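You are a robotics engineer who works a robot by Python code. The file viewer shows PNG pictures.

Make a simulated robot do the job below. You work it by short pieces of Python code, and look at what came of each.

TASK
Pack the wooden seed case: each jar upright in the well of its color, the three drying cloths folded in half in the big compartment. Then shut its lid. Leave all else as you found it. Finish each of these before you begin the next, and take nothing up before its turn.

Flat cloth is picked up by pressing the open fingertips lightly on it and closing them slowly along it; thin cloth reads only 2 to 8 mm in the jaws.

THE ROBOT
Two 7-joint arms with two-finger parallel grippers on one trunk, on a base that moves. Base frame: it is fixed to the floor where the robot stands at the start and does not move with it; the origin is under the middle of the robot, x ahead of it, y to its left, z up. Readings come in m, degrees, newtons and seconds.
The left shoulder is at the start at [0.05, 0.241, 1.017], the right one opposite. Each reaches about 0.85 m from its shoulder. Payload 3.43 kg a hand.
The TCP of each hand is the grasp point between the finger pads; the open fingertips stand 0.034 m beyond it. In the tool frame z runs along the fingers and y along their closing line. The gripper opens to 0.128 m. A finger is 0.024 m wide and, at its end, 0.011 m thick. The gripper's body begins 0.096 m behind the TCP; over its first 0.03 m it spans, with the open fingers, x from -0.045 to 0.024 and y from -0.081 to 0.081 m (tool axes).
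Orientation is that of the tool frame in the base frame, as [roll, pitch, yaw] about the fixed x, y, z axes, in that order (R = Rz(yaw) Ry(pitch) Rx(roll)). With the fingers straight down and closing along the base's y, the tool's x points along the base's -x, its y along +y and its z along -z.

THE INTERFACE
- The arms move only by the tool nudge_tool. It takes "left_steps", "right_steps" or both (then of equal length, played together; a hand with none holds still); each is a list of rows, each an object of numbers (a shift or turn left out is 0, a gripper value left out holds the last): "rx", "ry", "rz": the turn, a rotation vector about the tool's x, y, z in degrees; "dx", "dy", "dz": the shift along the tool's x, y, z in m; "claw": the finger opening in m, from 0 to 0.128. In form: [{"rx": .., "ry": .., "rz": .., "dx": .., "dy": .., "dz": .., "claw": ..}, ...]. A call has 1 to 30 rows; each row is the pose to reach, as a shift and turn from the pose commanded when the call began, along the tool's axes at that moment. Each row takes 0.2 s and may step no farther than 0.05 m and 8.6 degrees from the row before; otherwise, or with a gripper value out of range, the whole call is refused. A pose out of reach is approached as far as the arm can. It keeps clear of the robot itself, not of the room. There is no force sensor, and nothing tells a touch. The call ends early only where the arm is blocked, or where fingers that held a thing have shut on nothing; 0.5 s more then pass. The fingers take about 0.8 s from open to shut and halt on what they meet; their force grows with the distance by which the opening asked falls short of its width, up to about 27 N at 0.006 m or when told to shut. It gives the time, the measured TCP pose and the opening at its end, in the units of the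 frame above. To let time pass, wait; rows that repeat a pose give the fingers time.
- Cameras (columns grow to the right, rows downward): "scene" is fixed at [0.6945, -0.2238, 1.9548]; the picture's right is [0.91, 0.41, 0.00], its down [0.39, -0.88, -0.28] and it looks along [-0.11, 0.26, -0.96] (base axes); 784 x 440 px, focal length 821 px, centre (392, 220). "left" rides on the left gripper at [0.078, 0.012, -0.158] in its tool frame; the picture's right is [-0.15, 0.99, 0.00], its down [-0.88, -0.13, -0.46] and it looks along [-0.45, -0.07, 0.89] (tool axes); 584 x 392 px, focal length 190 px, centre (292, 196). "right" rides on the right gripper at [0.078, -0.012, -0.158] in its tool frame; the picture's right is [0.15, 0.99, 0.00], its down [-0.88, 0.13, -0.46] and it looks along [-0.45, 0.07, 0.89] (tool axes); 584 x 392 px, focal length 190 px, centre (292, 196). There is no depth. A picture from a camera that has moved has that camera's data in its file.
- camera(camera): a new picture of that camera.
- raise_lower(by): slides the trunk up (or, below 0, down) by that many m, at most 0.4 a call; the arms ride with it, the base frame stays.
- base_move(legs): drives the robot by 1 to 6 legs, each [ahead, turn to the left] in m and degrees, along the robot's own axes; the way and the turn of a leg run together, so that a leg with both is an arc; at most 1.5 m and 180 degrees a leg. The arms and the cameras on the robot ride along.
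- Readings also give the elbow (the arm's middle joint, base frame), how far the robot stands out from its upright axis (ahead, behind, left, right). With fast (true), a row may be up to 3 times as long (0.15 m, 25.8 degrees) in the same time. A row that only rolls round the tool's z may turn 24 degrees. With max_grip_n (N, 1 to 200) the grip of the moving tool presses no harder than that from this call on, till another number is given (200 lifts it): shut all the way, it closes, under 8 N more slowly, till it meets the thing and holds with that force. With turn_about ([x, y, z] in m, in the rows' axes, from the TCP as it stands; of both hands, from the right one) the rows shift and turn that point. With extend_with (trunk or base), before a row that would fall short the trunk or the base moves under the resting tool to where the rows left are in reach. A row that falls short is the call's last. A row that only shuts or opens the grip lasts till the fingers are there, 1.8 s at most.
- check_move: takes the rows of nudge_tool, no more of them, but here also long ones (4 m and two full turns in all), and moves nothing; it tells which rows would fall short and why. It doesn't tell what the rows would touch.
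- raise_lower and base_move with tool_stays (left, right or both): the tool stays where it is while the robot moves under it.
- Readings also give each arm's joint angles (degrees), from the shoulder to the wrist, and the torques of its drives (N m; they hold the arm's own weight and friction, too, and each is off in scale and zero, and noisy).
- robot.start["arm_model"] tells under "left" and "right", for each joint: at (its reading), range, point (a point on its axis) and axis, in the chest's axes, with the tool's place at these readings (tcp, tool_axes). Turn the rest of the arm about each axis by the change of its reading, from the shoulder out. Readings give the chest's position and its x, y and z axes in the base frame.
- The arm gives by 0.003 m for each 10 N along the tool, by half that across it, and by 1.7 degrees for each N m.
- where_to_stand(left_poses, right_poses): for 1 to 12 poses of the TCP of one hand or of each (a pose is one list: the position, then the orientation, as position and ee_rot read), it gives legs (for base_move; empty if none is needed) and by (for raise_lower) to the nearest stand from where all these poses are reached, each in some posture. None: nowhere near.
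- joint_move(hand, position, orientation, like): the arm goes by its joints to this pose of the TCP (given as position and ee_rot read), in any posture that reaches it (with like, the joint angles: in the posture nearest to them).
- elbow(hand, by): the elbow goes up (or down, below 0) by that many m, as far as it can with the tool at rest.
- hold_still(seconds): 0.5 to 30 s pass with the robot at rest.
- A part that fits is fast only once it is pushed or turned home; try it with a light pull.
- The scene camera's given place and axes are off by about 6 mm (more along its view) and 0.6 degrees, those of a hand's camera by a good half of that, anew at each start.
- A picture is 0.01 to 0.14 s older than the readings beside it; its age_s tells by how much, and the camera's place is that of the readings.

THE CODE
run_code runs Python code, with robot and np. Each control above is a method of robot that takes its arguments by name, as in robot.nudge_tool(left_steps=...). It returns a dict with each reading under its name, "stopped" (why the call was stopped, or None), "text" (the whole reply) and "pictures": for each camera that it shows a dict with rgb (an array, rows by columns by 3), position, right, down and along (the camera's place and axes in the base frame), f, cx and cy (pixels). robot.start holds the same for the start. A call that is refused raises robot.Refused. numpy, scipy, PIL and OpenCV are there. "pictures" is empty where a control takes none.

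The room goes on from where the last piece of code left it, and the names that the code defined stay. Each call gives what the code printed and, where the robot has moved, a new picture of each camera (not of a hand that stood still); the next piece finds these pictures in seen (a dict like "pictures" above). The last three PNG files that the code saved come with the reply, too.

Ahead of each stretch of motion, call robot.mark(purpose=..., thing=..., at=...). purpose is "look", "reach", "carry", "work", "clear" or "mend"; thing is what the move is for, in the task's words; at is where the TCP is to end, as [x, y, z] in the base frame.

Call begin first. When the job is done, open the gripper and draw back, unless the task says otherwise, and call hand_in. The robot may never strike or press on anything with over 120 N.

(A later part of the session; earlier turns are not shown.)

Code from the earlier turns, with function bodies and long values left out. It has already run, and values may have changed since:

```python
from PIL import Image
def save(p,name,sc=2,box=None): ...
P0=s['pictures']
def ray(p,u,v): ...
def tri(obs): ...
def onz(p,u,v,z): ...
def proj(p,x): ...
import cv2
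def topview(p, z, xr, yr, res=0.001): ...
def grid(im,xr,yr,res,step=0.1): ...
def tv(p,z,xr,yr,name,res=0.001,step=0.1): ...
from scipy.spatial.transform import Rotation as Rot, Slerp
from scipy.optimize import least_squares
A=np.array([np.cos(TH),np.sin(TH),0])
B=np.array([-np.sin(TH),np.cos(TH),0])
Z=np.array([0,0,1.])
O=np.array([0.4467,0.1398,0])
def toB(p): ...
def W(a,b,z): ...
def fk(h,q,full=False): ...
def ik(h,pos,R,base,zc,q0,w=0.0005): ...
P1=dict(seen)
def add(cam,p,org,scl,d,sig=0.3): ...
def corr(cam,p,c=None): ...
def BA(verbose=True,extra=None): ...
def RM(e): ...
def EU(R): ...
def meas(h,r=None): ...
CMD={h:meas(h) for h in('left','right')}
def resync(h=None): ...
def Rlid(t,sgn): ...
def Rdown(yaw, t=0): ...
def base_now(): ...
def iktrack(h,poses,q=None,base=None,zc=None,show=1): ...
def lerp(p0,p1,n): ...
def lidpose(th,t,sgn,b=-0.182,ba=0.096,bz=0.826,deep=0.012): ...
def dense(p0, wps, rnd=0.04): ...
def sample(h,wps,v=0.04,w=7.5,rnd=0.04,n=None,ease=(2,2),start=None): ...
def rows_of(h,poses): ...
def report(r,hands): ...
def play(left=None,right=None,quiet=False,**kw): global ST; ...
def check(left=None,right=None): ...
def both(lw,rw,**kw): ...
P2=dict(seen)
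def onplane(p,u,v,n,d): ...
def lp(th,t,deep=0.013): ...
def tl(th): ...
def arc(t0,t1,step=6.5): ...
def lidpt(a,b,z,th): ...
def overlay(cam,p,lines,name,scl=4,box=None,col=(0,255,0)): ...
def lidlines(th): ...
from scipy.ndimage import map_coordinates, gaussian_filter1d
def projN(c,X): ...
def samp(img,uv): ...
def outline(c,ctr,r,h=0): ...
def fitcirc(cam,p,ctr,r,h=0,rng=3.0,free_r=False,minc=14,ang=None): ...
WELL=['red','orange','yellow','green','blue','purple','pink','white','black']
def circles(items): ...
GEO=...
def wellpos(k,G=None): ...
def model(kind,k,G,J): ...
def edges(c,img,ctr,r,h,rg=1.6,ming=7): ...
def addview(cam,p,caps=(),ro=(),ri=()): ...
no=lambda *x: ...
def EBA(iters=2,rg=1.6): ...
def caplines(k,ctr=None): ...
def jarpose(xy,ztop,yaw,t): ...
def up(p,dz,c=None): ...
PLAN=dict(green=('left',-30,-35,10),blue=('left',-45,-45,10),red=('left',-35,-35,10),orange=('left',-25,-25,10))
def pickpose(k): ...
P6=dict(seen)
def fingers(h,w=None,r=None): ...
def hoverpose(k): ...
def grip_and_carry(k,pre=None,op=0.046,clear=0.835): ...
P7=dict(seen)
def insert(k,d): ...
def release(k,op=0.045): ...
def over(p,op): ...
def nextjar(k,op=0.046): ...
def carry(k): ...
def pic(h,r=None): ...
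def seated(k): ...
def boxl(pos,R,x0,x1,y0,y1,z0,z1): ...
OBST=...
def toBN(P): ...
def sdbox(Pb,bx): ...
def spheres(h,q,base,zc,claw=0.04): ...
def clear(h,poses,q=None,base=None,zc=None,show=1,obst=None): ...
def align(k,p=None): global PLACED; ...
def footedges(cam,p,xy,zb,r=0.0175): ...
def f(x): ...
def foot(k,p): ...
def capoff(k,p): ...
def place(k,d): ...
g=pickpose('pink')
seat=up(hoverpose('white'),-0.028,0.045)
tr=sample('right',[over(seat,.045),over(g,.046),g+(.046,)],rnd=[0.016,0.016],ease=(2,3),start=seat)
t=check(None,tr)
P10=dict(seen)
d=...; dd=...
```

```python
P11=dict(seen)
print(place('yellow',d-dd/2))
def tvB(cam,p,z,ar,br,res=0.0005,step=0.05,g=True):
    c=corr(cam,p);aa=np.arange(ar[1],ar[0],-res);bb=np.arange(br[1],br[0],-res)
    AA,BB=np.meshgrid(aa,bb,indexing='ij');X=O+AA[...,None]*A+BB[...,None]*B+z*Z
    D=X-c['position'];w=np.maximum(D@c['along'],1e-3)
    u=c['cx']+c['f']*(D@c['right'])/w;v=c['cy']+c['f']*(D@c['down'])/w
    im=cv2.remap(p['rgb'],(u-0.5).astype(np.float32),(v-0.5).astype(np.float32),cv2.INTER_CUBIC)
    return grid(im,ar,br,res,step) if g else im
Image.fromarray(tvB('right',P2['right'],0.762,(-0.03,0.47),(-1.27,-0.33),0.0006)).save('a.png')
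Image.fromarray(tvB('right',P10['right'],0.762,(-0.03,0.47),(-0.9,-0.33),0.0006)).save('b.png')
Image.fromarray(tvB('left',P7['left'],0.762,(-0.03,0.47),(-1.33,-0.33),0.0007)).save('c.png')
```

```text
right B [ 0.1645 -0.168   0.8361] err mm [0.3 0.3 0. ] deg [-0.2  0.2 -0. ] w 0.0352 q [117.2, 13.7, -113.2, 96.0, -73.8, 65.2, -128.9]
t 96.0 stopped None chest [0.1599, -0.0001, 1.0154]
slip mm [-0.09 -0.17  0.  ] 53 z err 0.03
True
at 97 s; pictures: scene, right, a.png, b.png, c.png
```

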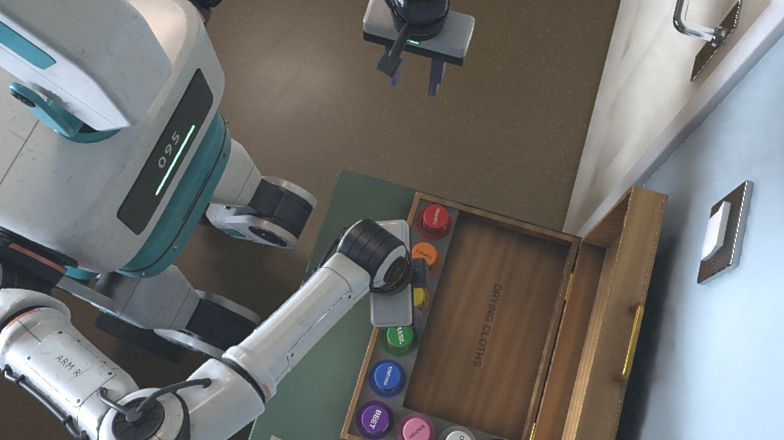

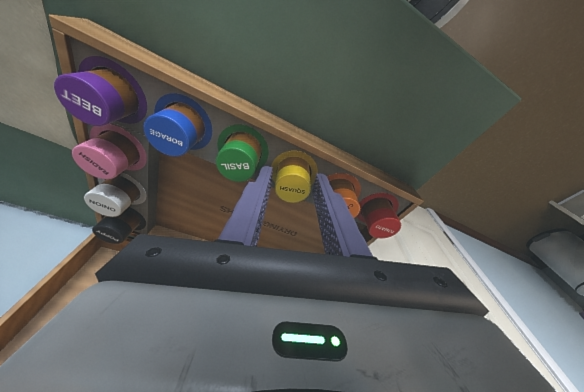

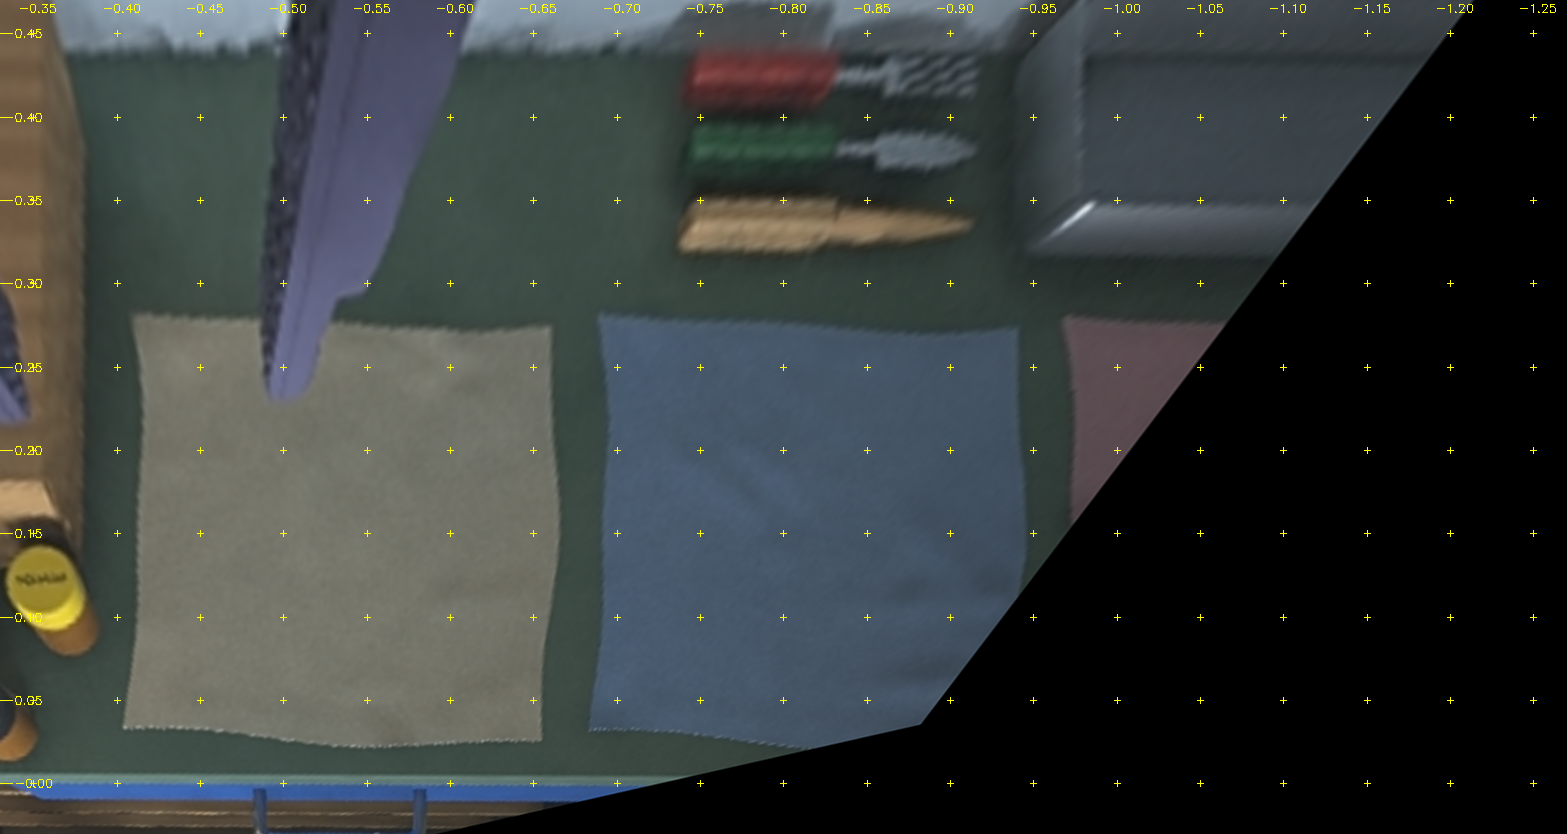

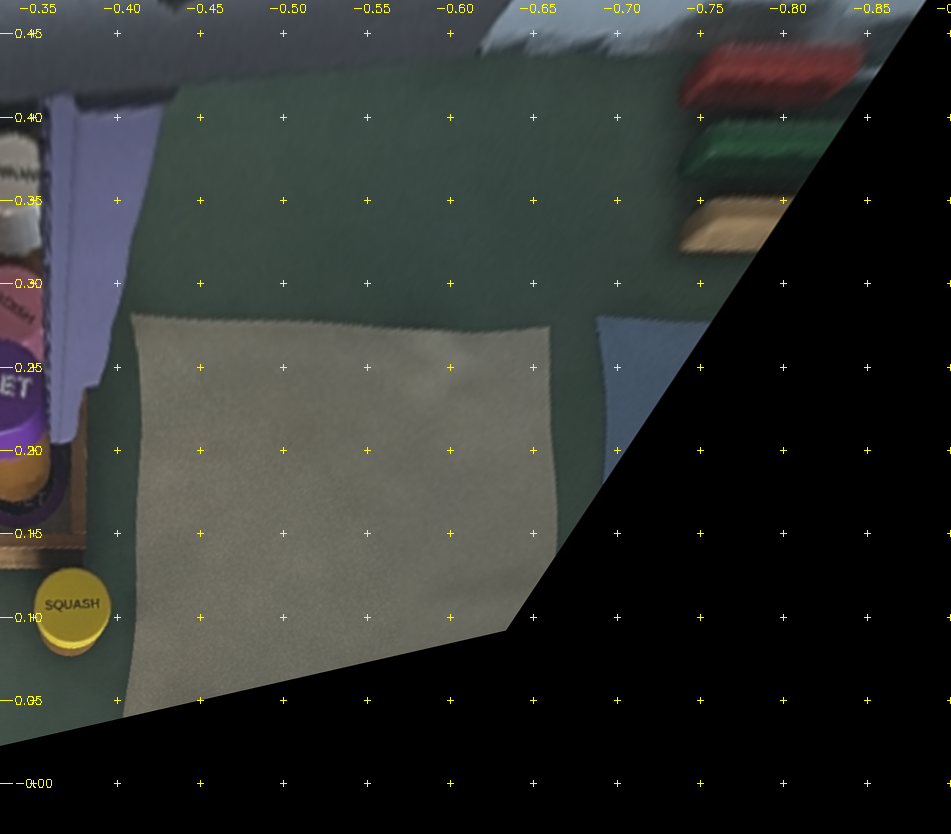

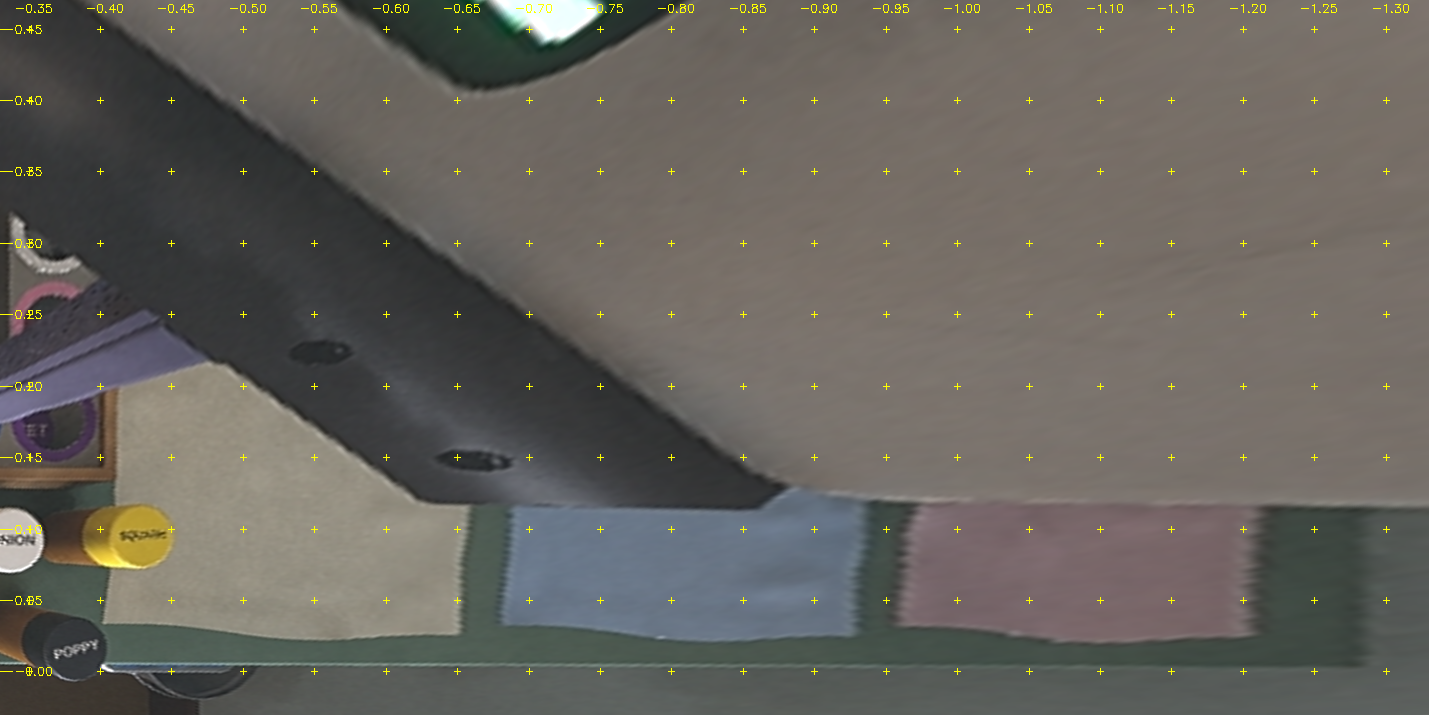

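```python
pl=robot.camera(camera='left')['pictures']['left']
save(pl,'a.png',5,(320,0,584,300))
# bucket rim: fit a circle to points picked in several views
pts=[('right',P0['right'],[(100,71.5),(81,95),(127.5,138.5),(151,112.5),(130,80),(95,122)]),('left',P0['left'],[(60,136),(43,152.5),(87.5,191.5),(107.5,172.5)]),('right',P1['right'],[(90,24),(66,48),(120,40),(140,70)]),('left',P6['left'],[(81,200),(105,187),(140,203)])]
def f(x):
    r=[]
    for cam,p,uv in pts:
        c=corr(cam,p);r+=[np.linalg.norm(toB(onz(c,u,v,x[2]))[:2]-x[:2])-x[3] for u,v in uv]
    return r
res=least_squares(f,[-0.1,-1.1,0.25,0.14],loss='soft_l1',f_scale=0.01);print('bucket',res.x,np.round(res.fun,3))
c=corr('left',pl)
for uv in[(531,199),(583,218),(583,190),(500,290),(583,280)]: print(uv,toB(onz(c,*uv,0)))
Image.fromarray(tvB('left',P2['left'],0.0,(-1.3,0.3),(-1.4,0.6),0.002,0.2)).save('b.png')
Image.fromarray(np.concatenate([tvB('left',P6['left'],0.0,(-1.3,0.3),(-1.4,0.2),0.002,0.2),tvB('left',P0['left'],0.0,(-1.3,0.3),(-1.4,0.2),0.002,0.2)],1)).save('c.png')
```

```text
bucket [-0.102  -1.137   0.2202  0.1506] [-0.009 -0.002 -0.003  0.012  0.005 -0.003 -0.003  0.007  0.001 -0.01
 -0.004  0.004 -0.011 -0.004  0.005  0.004  0.01 ]
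(531, 199) [-1.3674  0.8235  0.    ]
(583, 218) [-1.7753  1.0304  0.    ]
(583, 190) [-1.6636  0.802   0.    ]
(500, 290) [-1.4679  1.7246  0.    ]
(583, 280) [-2.0981  1.6907  0.    ]
at 97 s; pictures: a.png, b.png, c.png
```

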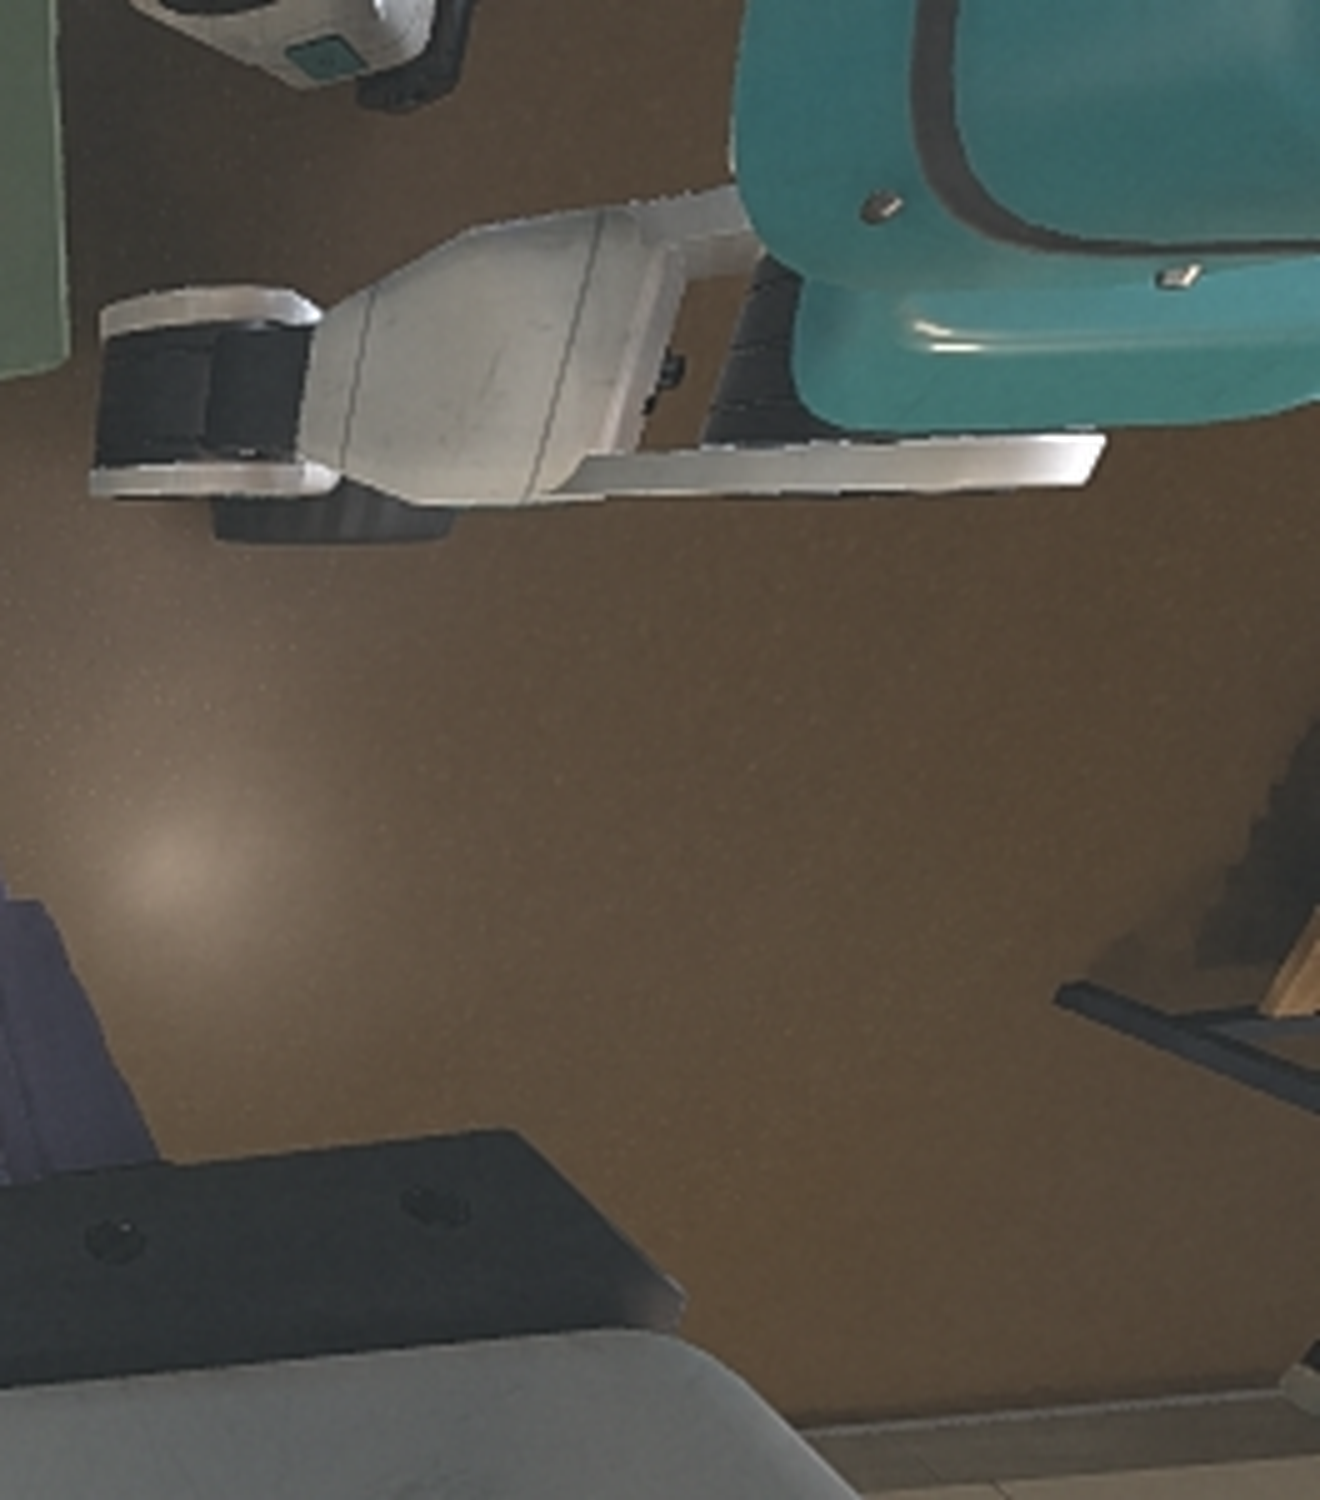

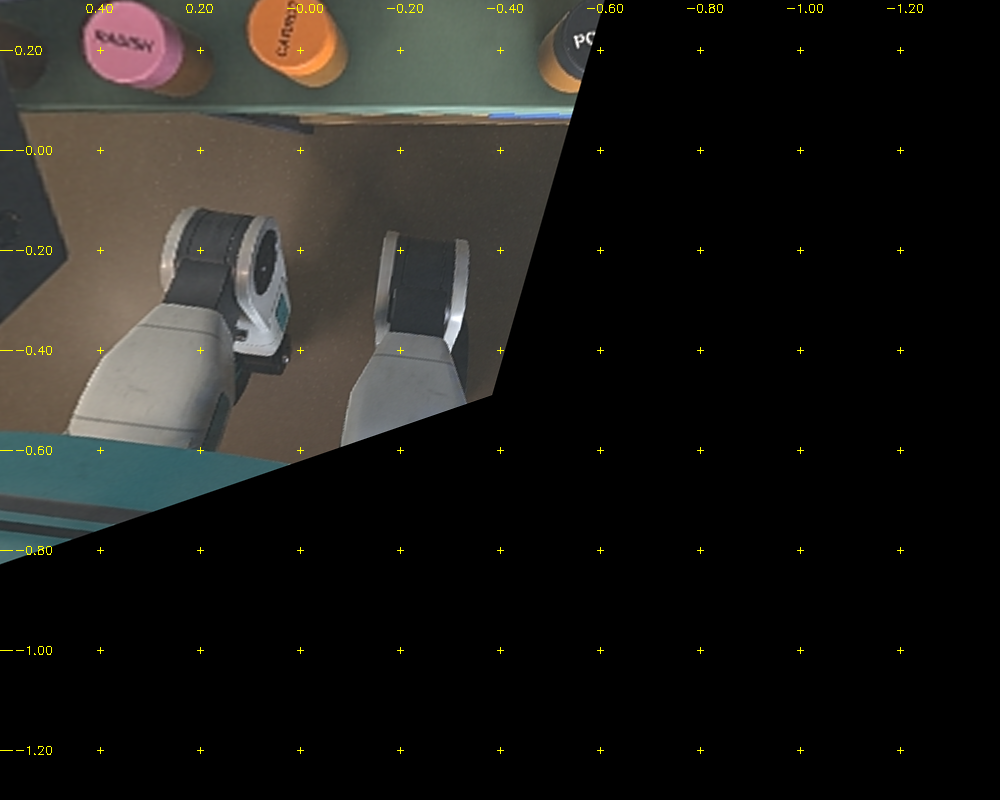

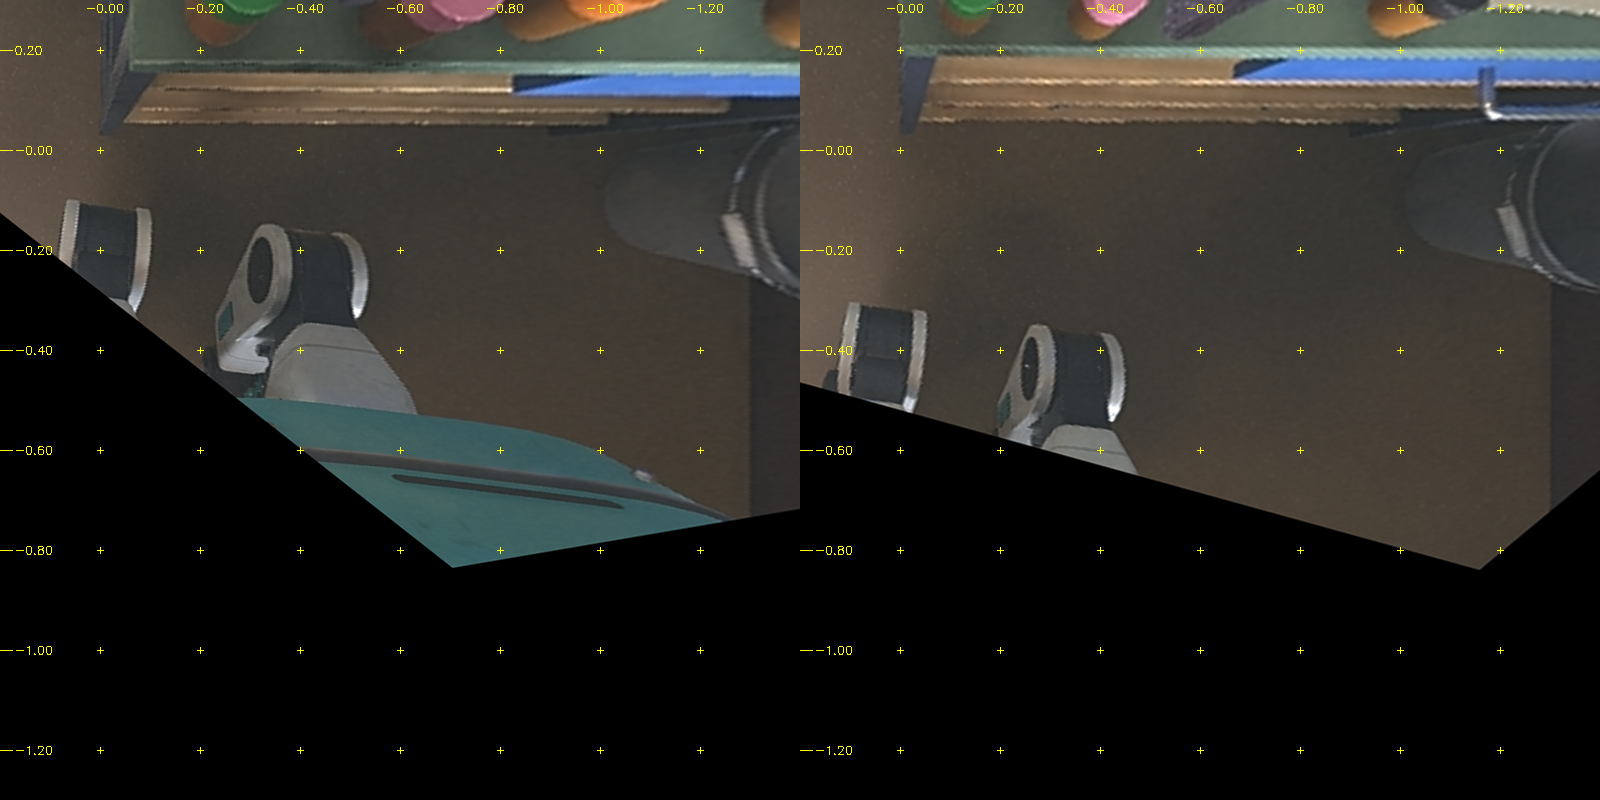

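```python
SG={'left':-1,'right':1}
def Rc(h,tilt,lean):
    R=Rlid(tilt,SG[h]);return Rot.from_rotvec(np.radians(lean)*np.cross(R[:,2],B)).as_matrix()@R
def tip(h,a,b,z,tilt=0,lean=0,c=None):
    R=Rc(h,tilt,lean);return (W(a,b,z)-0.034*R[:,2],R,c)
def stand(a,b,psi): p=W(a,b,0);return [p[0],p[1],psi+7.2]
def ride(pose,b0,b1):
    Rz=Rot.from_euler('z',b1[2]-b0[2],degrees=True).as_matrix()
    return (Rz@(pose[0]-np.r_[b0[:2],0])+np.r_[b1[:2],0],Rz@pose[1])+tuple(pose[2:])
def pair(Lp,Rp,base=None,zc=None,qL=None,qR=None,show=0):
    b,z=base_now();base=base or b;zc=zc or z
    rl,sl=clear('left',Lp,qL,base,zc,show);rr,sr=clear('right',Rp,qR,base,zc,show)
    dd=[(np.linalg.norm(x[:,None,:3]-y[None,:,:3],axis=2)-x[:,None,3]-y[None,:,3]).min() for x,y in zip(sl,sr)]
    Rb=Rot.from_euler('z',base[2],degrees=True).as_matrix();tor=[]
    for sp in sl+sr:
        P=(sp[5:,:3]-np.r_[base[:2],0])@Rb;tor.append((sdbox(P,((-0.2,0.135),(-0.16,0.16),(0.7,1.15)))-sp[5:,3]).min())
    print('arm-arm',round(min(dd),3),int(np.argmin(dd)),'torso',round(min(tor),3),int(np.argmin(tor)))
    return rl[-1][0],rr[-1][0]
S1=stand(-0.275,-0.59,16);S2=stand(-0.275,-0.59,-28)
b0,zc=base_now()
TL=tip('left',0.085,-0.39,0.87,0,-6,0.045);TR=tip('right',0.125,-0.64,0.87,0,6,0.045)
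l=sample('left',[ride(TL,S1,b0)]);r_=sample('right',[over(CMD['right'],.045),ride(TR,S1,b0)],rnd=0.016)
n=max(len(l),len(r_));l=sample('left',[ride(TL,S1,b0)],n=n);r_=sample('right',[over(CMD['right'],.045),ride(TR,S1,b0)],rnd=0.016,n=n)
qL,qR=pair(l,r_,show=6);print(check(l,r_))
def seq(bl,br,ll,lr,lpl,lpr):
    P=[(0.155,0,0.76,0,0),(0.155,0,0.84,8,0),(0.15,0,0.96,20,0),(0.17,0.5,0.965,28,.5),(0.22,1,0.96,35,1),(0.35,1,0.90,45,1),(0.30,1,0.83,35,1),(0.245,1,0.775,22,1),(0.25,1,0.88,22,1)]
    return [tip('left',a,bl+(-0.056-bl)*u,z,t,ll+(lpl-ll)*w) for a,u,z,t,w in P],[tip('right',a,br+(-0.276-br)*u,z,t,lr+(lpr-lr)*w) for a,u,z,t,w in P]
print('beige');pair(*seq(-0.427,-0.647,-4,10,-2,14),S1,zc,qL,qR,1)
print('blue');pair(*seq(-0.708,-0.928,-12,5,-2,14),S1,zc,qL,qR,1)
print('pink');Lp,Rp=seq(-0.988,-1.208,-16,-16,0,10);pair(Lp[:3],Rp[:3],S2,zc,qL,qR,1)
```

```text
0 [ 143.   56. -123.  118.  -60.   89.  -30.] ikerr 0.0 lidL 0.243
6 [ 139.   48. -120.  116.  -58.   84.  -32.] ikerr 0.0 lidL 0.221
12 [ 134.   40. -117.  113.  -56.   79.  -36.] ikerr 0.0 lidL 0.206
18 [ 129.   32. -114.  107.  -55.   76.  -40.] ikerr 0.0 lidL 0.199
20 [ 128.   31. -114.  106.  -55.   76.  -41.] ikerr 0.0 lidL 0.199
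left worst {} max ikerr 0.0
0 [ 118.   14. -112.   96.  -73.   66. -129.] ikerr 0.0 shelf 0.161
6 [ 127.   20. -115.  102.  -64.   69.  -96.] ikerr 0.0 shelf 0.169
12 [ 136.   28. -122.  111.  -57.   68.  -58.] ikerr 0.0 shelf 0.154
18 [ 146.   36. -132.  118.  -51.   66.  -23.] ikerr 0.0 shelf 0.152
20 [ 148.   38. -134.  120.  -50.   65.  -17.] ikerr 0.0 shelf 0.152
right worst {} max ikerr 0.0
arm-arm 0.092 16 torso 0.135 22
every row is in reach
beige
0 [ 114.   16. -119.   92.  -63.   66.  -41.] ikerr 0.0 shelf 0.074
1 [ 124.   20. -115.   99.  -64.   67.  -37.] ikerr 0.0 shelf 0.07
2 [ 137.   26. -108.  104.  -63.   71.  -34.] ikerr 0.0 shelf 0.065
3 [ 137.   52. -115.  105.  -73.   71.  -57.] ikerr 0.0 shelf 0.142
4 [ 128.   59. -116.   79.  -72.   66.  -89.] ikerr 0.0 lidL 0.139
5 [ 109.   45. -112.   61.  -68.   45.  -97.] ikerr 0.0 lidL 0.028
6 [ 108.   49. -116.   67.  -70.   49.  -94.] ikerr 0.0 lidL 0.063
7 [ 108.   49. -119.   68.  -70.   58.  -93.] ikerr 0.0 lidL 0.111
8 [ 116.   45. -117.   61.  -67.   71.  -95.] ikerr 0.0 lidL 0.106
left worst {'shelf': (0.065, 2), 'lidL': (0.028, 5), 'lidB': (0.042, 5)} max ikerr 0.0
0 [ 135.   40. -143.  121.  -65.   49.  -17.] ikerr 0.0 shelf 0.077
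1 [ 149.   42. -140.  126.  -63.   55.  -13.] ikerr 0.0 shelf 0.07
2 [ 165.   43. -132.  126.  -57.   66.  -12.] ikerr 0.0 shelf 0.064
3 [ 154.    9. -123.  106.  -59.   55.    2.] ikerr 0.0 shelf 0.064
4 [ 135.  -20. -119.   62.  -66.   62.   -2.] ikerr 0.0 shelf 0.061
5 [ 116.  -20. -124.   48.  -87.   55.   -6.] ikerr 0.0 shelf 0.04
6 [ 112.  -19. -123.   54.  -84.   55.   -2.] ikerr 0.0 bracket 0.07
7 [ 107.  -18. -119.   55.  -78.   57.   -4.] ikerr 0.0 shelf 0.093
8 [ 115.  -17. -111.   49.  -72.   67.  -12.] ikerr 0.0 shelf 0.044
right worst {'shelf': (0.04, 5), 'bracket': (0.051, 5), 'lidT': (0.078, 5), 'lidB': (0.041, 5)} max ikerr 0.0
arm-arm 0.071 1 torso 0.04 13
blue
0 [ 92. -20. -91.  62. -82.  78. -25.] ikerr 0.0002 shelf 0.078
1 [102. -17. -86.  71. -83.  80. -18.] ikerr 0.0 shelf 0.07
2 [116. -15. -78.  76. -84.  84. -14.] ikerr 0.0 shelf 0.064
3 [110.  38. -77. 109. -87.  87. -33.] ikerr 0.0 shelf 0.066
4 [103.  61. -78.  79. -88.  79. -87.] ikerr 0.0 lidL 0.139
5 [ 92.  46. -78.  61. -91.  58. -94.] ikerr 0.0 lidL 0.028
6 [ 89.  51. -81.  67. -91.  62. -91.] ikerr 0.0 lidL 0.063
7 [ 88.  51. -85.  68. -90.  71. -91.] ikerr 0.0 lidL 0.111
8 [ 99.  47. -83.  61. -89.  83. -92.] ikerr 0.0 lidL 0.106
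left worst {'shelf': (0.064, 2), 'lidL': (0.028, 5), 'lidB': (0.042, 5)} max ikerr 0.0002
0 [ 134.  100. -126.  118.  -89.   97.  -53.] ikerr 0.0 shelf 0.074
1 [ 141.  103. -115.  123.  -86.  107.  -51.] ikerr 0.0 shelf 0.07
2 [110.  98. -64. 123. -76. 112. -48.] ikerr 0.0 shelf 0.065
3 [112.  41. -73. 124. -88. 101.   7.] ikerr 0.0 shelf 0.064
4 [ 112.  -15.  -86.   62. -106.   85.   -1.] ikerr 0.0 shelf 0.061
5 [ 102.  -15.  -97.   48. -117.   69.   -9.] ikerr 0.0 shelf 0.04
6 [  98.  -14.  -96.   54. -113.   71.   -4.] ikerr 0.0 bracket 0.07
7 [  92.  -13.  -93.   55. -107.   72.   -4.] ikerr 0.0 shelf 0.094
8 [ 102.  -15.  -86.   49. -101.   80.  -11.] ikerr 0.0 shelf 0.044
right worst {'shelf': (0.04, 5), 'bracket': (0.051, 5), 'lidT': (0.078, 5), 'lidB': (0.041, 5)} max ikerr 0.0
arm-arm 0.079 6 torso 0.08 2
pink
0 [ 103.  -15. -118.   44.  -55.   62.  -10.] ikerr 0.0 shelf 0.082
1 [ 114.  -16. -118.   49.  -57.   65.   -5.] ikerr 0.0 shelf 0.07
2 [ 128.  -19. -115.   47.  -58.   74.   -4.] ikerr 0.0 shelf 0.063
left worst {'shelf': (0.063, 2)} max ikerr 0.0
0 [ 105.   17. -138.   41.  -62.   72. -102.] ikerr 0.0 rwall 0.071
1 [ 118.   24. -138.   54.  -63.   69.  -98.] ikerr 0.0 shelf 0.07
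2 [ 132.   32. -135.   62.  -64.   69.  -96.] ikerr 0.0 shelf 0.063
right worst {'shelf': (0.063, 2), 'rwall': (0.071, 0)} max ikerr 0.0
arm-arm 0.04 1 torso 0.053 2
at 97 s; pictures: scene
```

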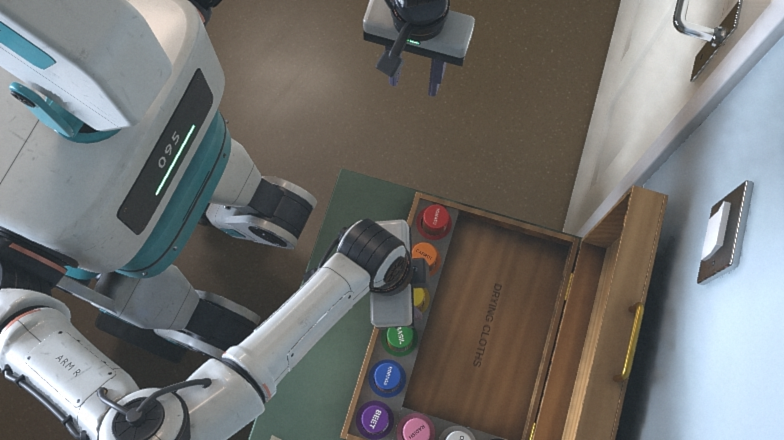

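```python
S1=stand(-0.275,-0.59,23)
TL=tip('left',0.075,-0.385,0.87,0,-4,0.045);TR=tip('right',0.125,-0.635,0.87,0,8,0.045)
rw=[over(CMD['right'],.045),ride(TR,S1,b0)]
n=len(sample('right',rw,rnd=0.016,w=8));l=sample('left',[ride(TL,S1,b0)],n=n);r_=sample('right',rw,rnd=0.016,n=n)
qL,qR=pair(l,r_);t=check(l,r_);print(t)
# sweep of the arms during the drive
sw=[(-0.302,-0.103,p) for p in np.linspace(-7,-87,9)]+[(-0.29,b,-87) for b in(-0.25,-0.4,-0.55)]+[(-0.275,-0.59,p) for p in np.linspace(-87,23,12)]
m={}
for x in sw:
    for h,q in(('left',qL),('right',qR)):
        sp=spheres(h,q,stand(*x),zc)
        for nme,bx in OBST.items(): m[nme]=min(m.get(nme,9),round(float((sdbox(toBN(sp[:,:3]),bx)-sp[:,3]).min()),3))
print(m)
if 'every row' in t:
    robot.mark(purpose="clear",thing="yellow jar",at=list(r_[-1][0]))
    r=play(l,r_);print(r['stands out'],r['left_elbow'],r['right_elbow'])
```

```text
left worst {} max ikerr 0.0
right worst {} max ikerr 0.0
arm-arm 0.092 16 torso 0.135 22
every row is in reach
{'shelf': 0.004, 'bracket': 0.109, 'wall': 0.224, 'rwall': 0.153, 'lidR': 0.209, 'lidL': 0.22, 'lidT': 0.209, 'lidB': 0.235}
left B [ 0.1042 -0.1004  0.9043] err mm [-0.5 -0.1  0.4] deg [ 0.1 -0.2 -0. ] w 0.0451 q [126.1, 22.4, -110.5, 101.6, -55.5, 76.7, -43.4]
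right B [ 0.0182 -0.3471  0.9039] err mm [-0.1  0.4  0.2] deg [-0.  -0.  -0.1] w 0.0451 q [140.9, 55.5, -122.1, 126.4, -60.6, 76.6, -5.5]
t 101.3 stopped None chest [0.1599, 0.0, 1.0161]
[0.48, 0.28, 0.41, 0.56] [0.452, 0.342, 1.184] [0.337, -0.487, 1.157]
at 101 s; pictures: scene, right, left
```

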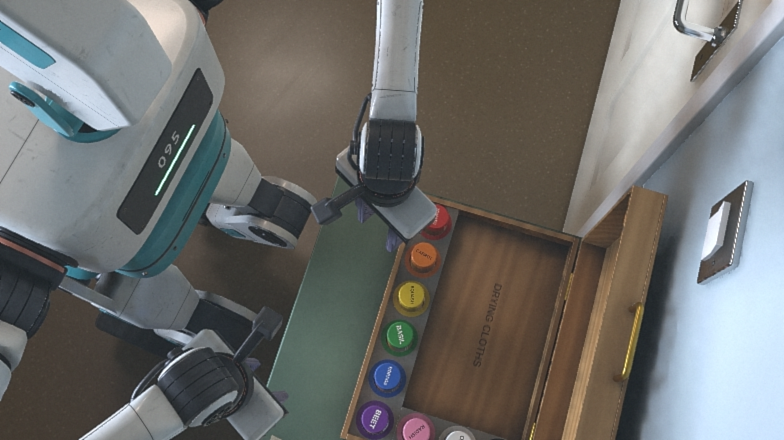

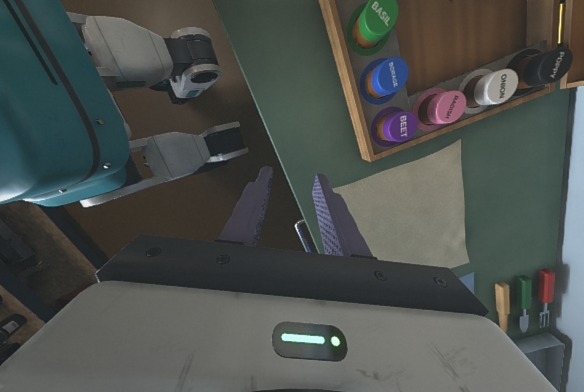

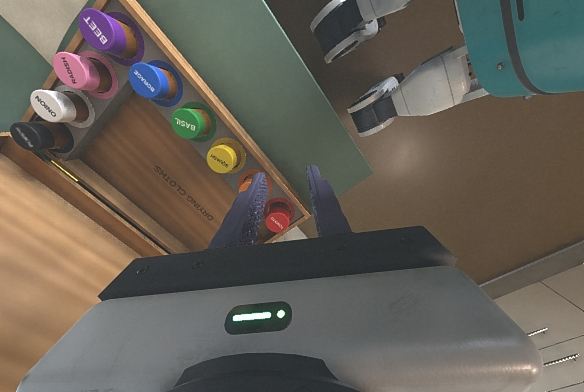

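```python
P12=dict(seen)
im=P12['right']['rgb'].astype(float);im=np.clip(255*(im/255)**0.5,0,255).astype(np.uint8)
save(im,'a.png',6,(0,150,200,392))
p=dict(P12['right']);p['rgb']=im
Image.fromarray(tvB('right',p,0.0,(-2.0,0.3),(-2.0,0.2),0.002,0.2)).save('b.png')
```

```text
at 101 s; pictures: a.png, b.png
```

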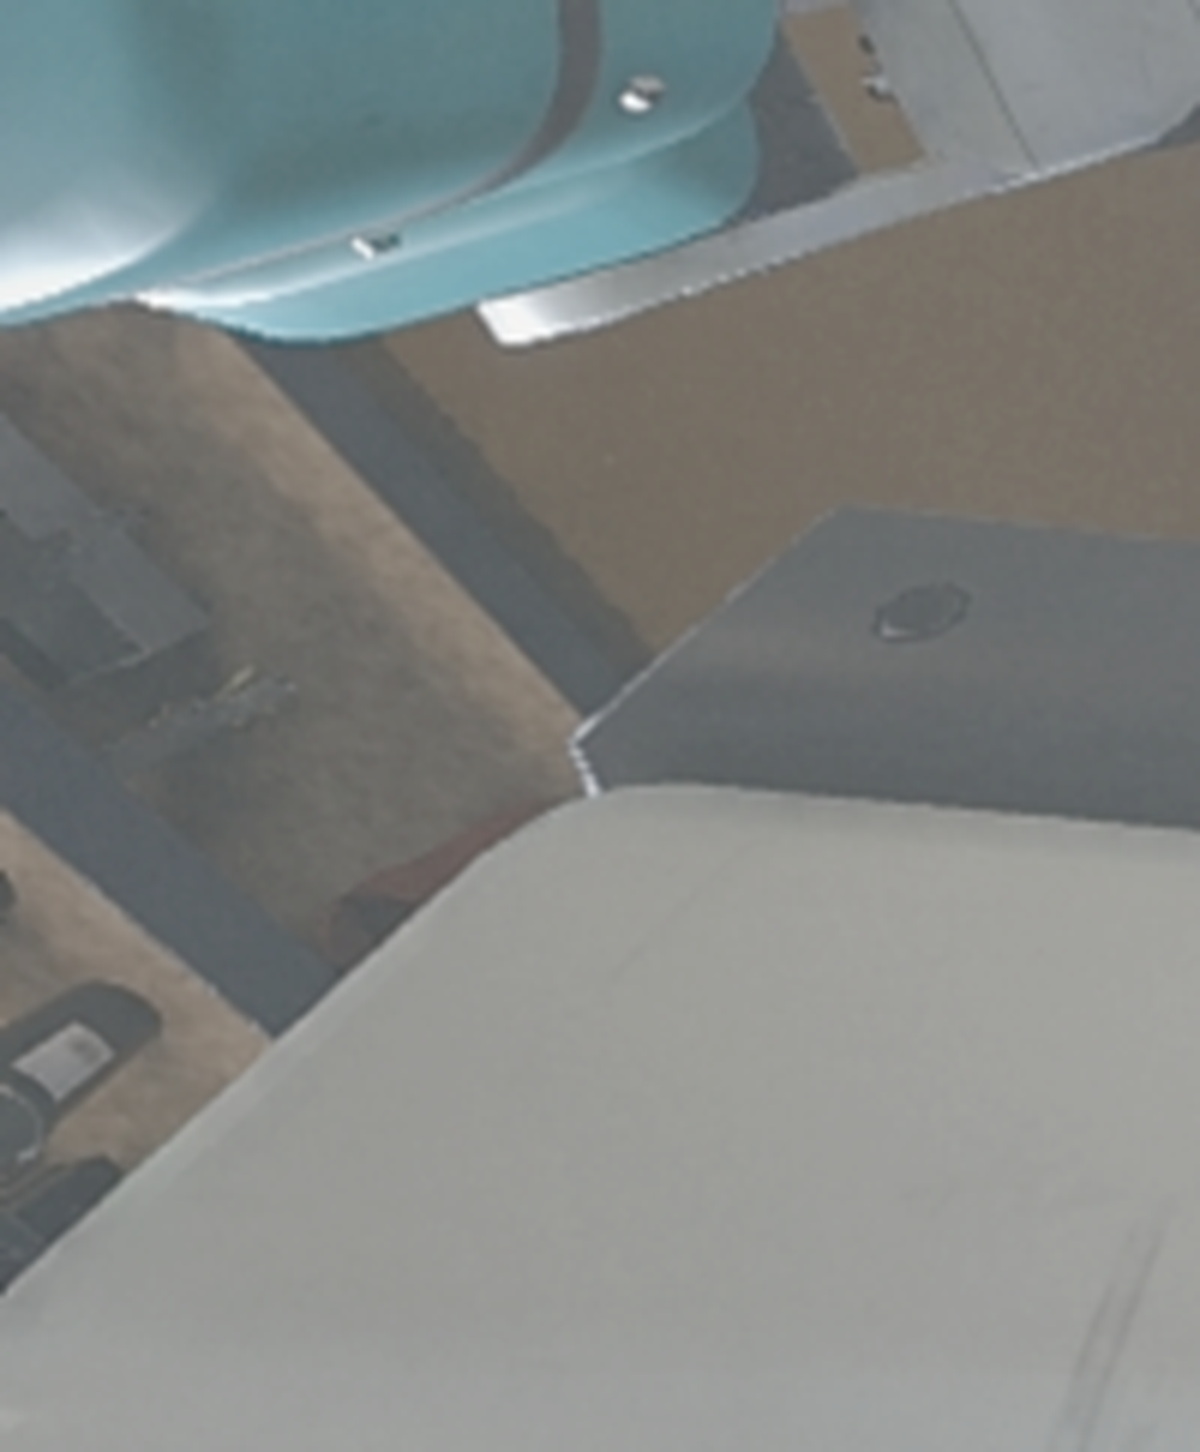

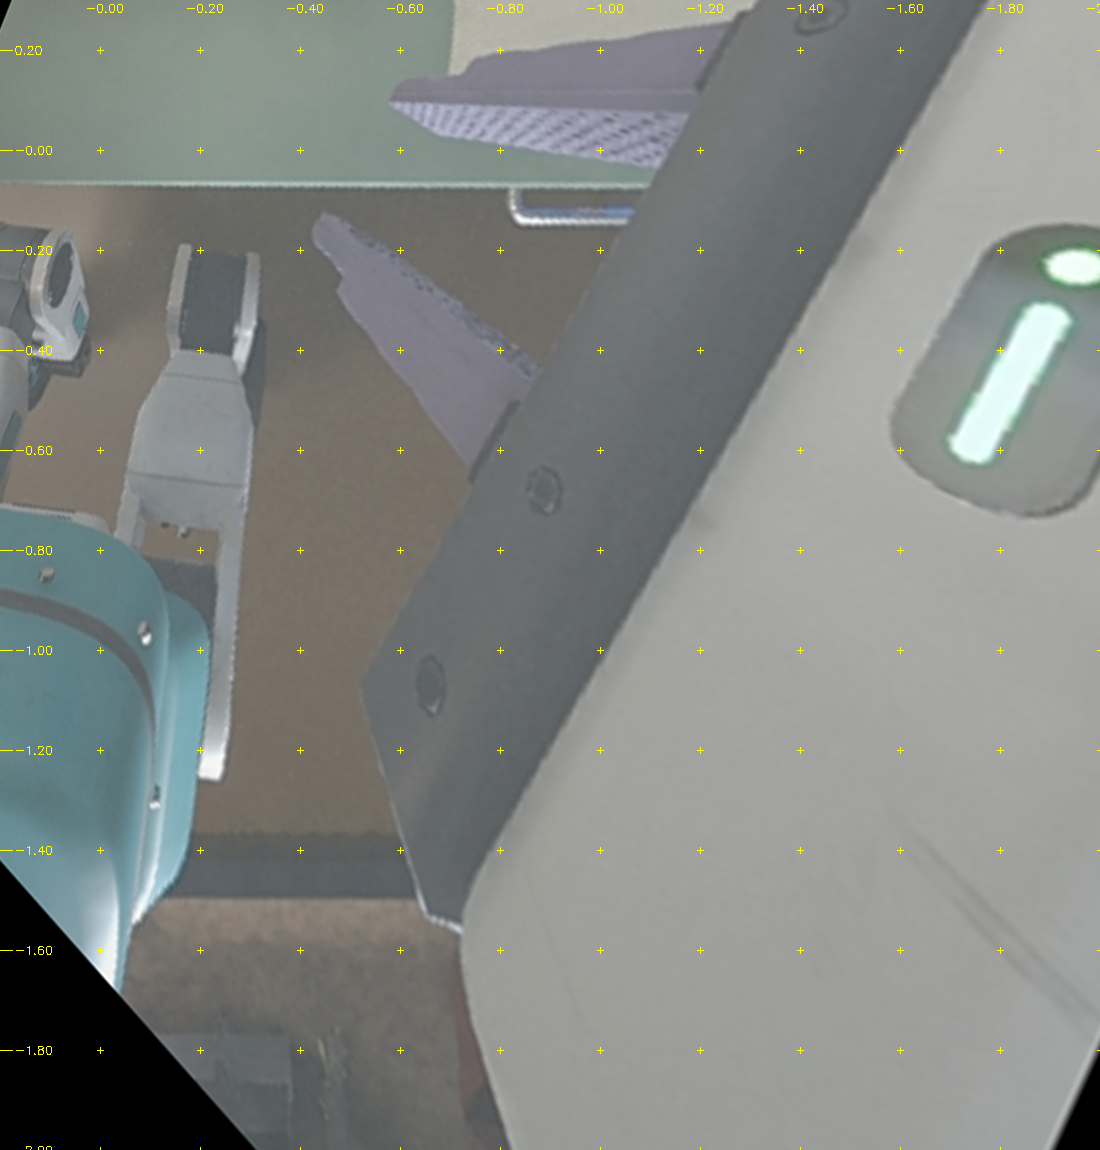

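```python
def baseB():
    b,z=base_now();p=toB([b[0],b[1],0]);return np.array([p[0],p[1],b[2]-7.2])
cur=baseB();print(cur)
fin=np.array([-0.275,-0.59]);psi=23;mid=fin-0.076*np.array([np.cos(np.radians(psi)),np.sin(np.radians(psi))])
v=mid-cur[:2];hd=np.degrees(np.arctan2(v[1],v[0]))
legs=[[0,float(hd-cur[2])],[float(np.linalg.norm(v)),0],[0,float(psi-hd)],[0.076,0]];print(legs)
robot.mark(purpose="reach",thing="beige drying cloth",at=list(W(0.157,-0.427,0.795)))
r=robot.base_move(legs=legs);ST=r;resync();print(r['text']);print(baseB())
```

```text
[-0.3021 -0.1028 -7.2859]
[[0, -87.45784740247748], [0.5187203939955385, 0], [0, 117.74379100728945], [0.076, 0]]
t: 113.8
left_position: [0.5601, -0.2296, 0.9046]
left_ee_rot: [-179.9, -3.9, -83.2]
left_gripper_width: 0.0451
left_joint angles: [126.1, 22.4, -110.3, 101.6, -55.5, 76.9, -43.3]
left_joint torques: [19.16, 0.32, 5.23, -1.28, -0.13, 0.11, 0.04]
left_elbow: [0.321, -0.034, 1.183]
right_position: [0.6403, -0.4778, 0.9035]
right_ee_rot: [-180.0, -7.9, 96.7]
right_gripper_width: 0.0451
right_joint angles: [140.8, 55.4, -122.0, 126.4, -60.7, 76.7, -5.6]
right_joint torques: [10.63, -5.78, 4.8, -4.23, 0.07, -0.27, 0.06]
right_elbow: [0.633, -0.81, 1.156]
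trunk travel left (down, up): [-0.187, 0.214]
robot x, y, heading: [0.2386, -0.4774, 29.7]
stands out: [0.48, 0.28, 0.4, 0.56]
chest position: [0.2373, -0.4756, 1.016]
chest axes: [[0.8684, 0.4959, -0.0003], [-0.4959, 0.8684, 0.0], [0.0003, 0.0002, 1.0]]
[-0.2849 -0.5843 22.5285]
at 114 s; pictures: scene, right, left
```

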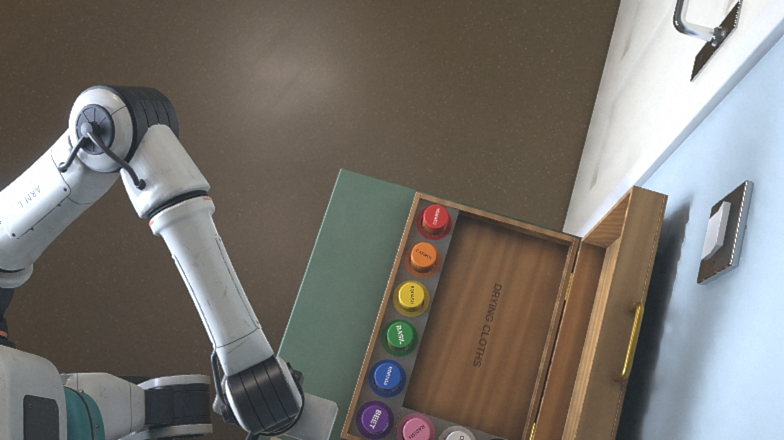

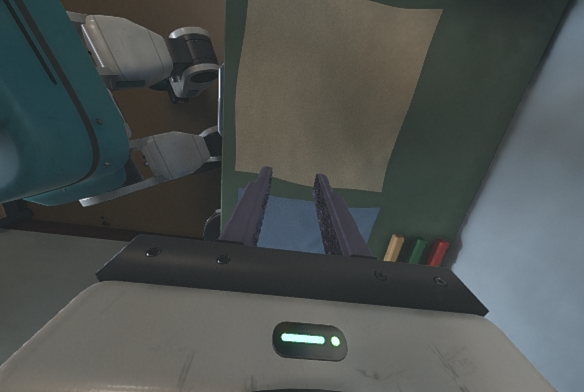

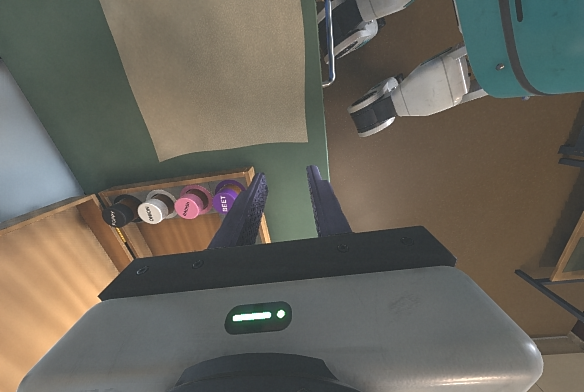

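```python
P13=dict(seen)
ar,br=(-0.02,0.33),(-0.70,-0.30)
ims=[tvB('left',P13['left'],0.761,ar,br,0.0005),tvB('right',P13['right'],0.761,ar,br,0.0005)]
Image.fromarray(np.concatenate(ims,1)).save('a.png')
ls=sum([caplines(k,wellpos(k)+Z*0.031) for k in WELL],[])
overlay('left',P13['left'],ls,'b.png',7,(90,150,280,250))
# edge-based height: compare cloth outline between views
def cloth_edge(cam,p,z,side,rng):
    res=0.00025
    if side in 'LR':
        b0_={'L':-0.409,'R':-0.659}[side];im=tvB(cam,p,z,rng,(b0_-0.015,b0_+0.015),res,g=False).astype(float)
        g=np.linalg.norm(gaussian_filter1d(gaussian_filter1d(im,8,axis=0),3,axis=1,order=1),axis=2);return np.median(b0_+0.015-res*g.argmax(1))
    a0_={'F':0.028,'B':0.278}[side];im=tvB(cam,p,z,(a0_-0.015,a0_+0.015),rng,res,g=False).astype(float)
    g=np.linalg.norm(gaussian_filter1d(gaussian_filter1d(im,8,axis=1),3,axis=0,order=1),axis=2);return np.median(a0_+0.015-res*g.argmax(0))
V=[('left','P13',P13['left']),('right','P13',P13['right']),('right','P2',P2['right']),('right','P1',P1['right']),('right','P10',P10['right']),('left','P1',P1['left']),('right','P12',P12['right'])]
for cam,nm,p in V:
    print(cam,nm,toB(corr(cam,p)['position']),[round(cloth_edge(cam,p,0.761,sd,rg),4) for sd,rg in[('L',(0.05,0.09)),('R',(0.05,0.09)),('F',(-0.46,-0.42)),('B',(-0.46,-0.42))]])
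```

```text
left P13 [ 0.0482 -0.4457  1.071 ] [np.float64(-0.409), np.float64(-0.644), np.float64(0.033), np.float64(0.2788)]
right P13 [ 0.1041 -0.581   1.0677] [np.float64(-0.394), np.float64(-0.6555), np.float64(0.0345), np.float64(0.2803)]
right P2 [-0.0651 -0.4723  1.1184] [np.float64(-0.4085), np.float64(-0.6558), np.float64(0.033), np.float64(0.2808)]
right P1 [ 0.0054 -0.3144  1.2206] [np.float64(-0.4085), np.float64(-0.6558), np.float64(0.034), np.float64(0.2813)]
right P10 [ 0.0505 -0.3643  0.9952] [np.float64(-0.4082), np.float64(-0.644), np.float64(0.043), np.float64(0.28)]
left P1 [ 0.0587 -0.0103  1.1652] [np.float64(-0.4067), np.float64(-0.6545), np.float64(0.0337), np.float64(0.273)]
right P12 [ 0.0372 -0.2936  1.0682] [np.float64(-0.41), np.float64(-0.6635), np.float64(0.0302), np.float64(0.2813)]
at 114 s; pictures: a.png, b.png
```

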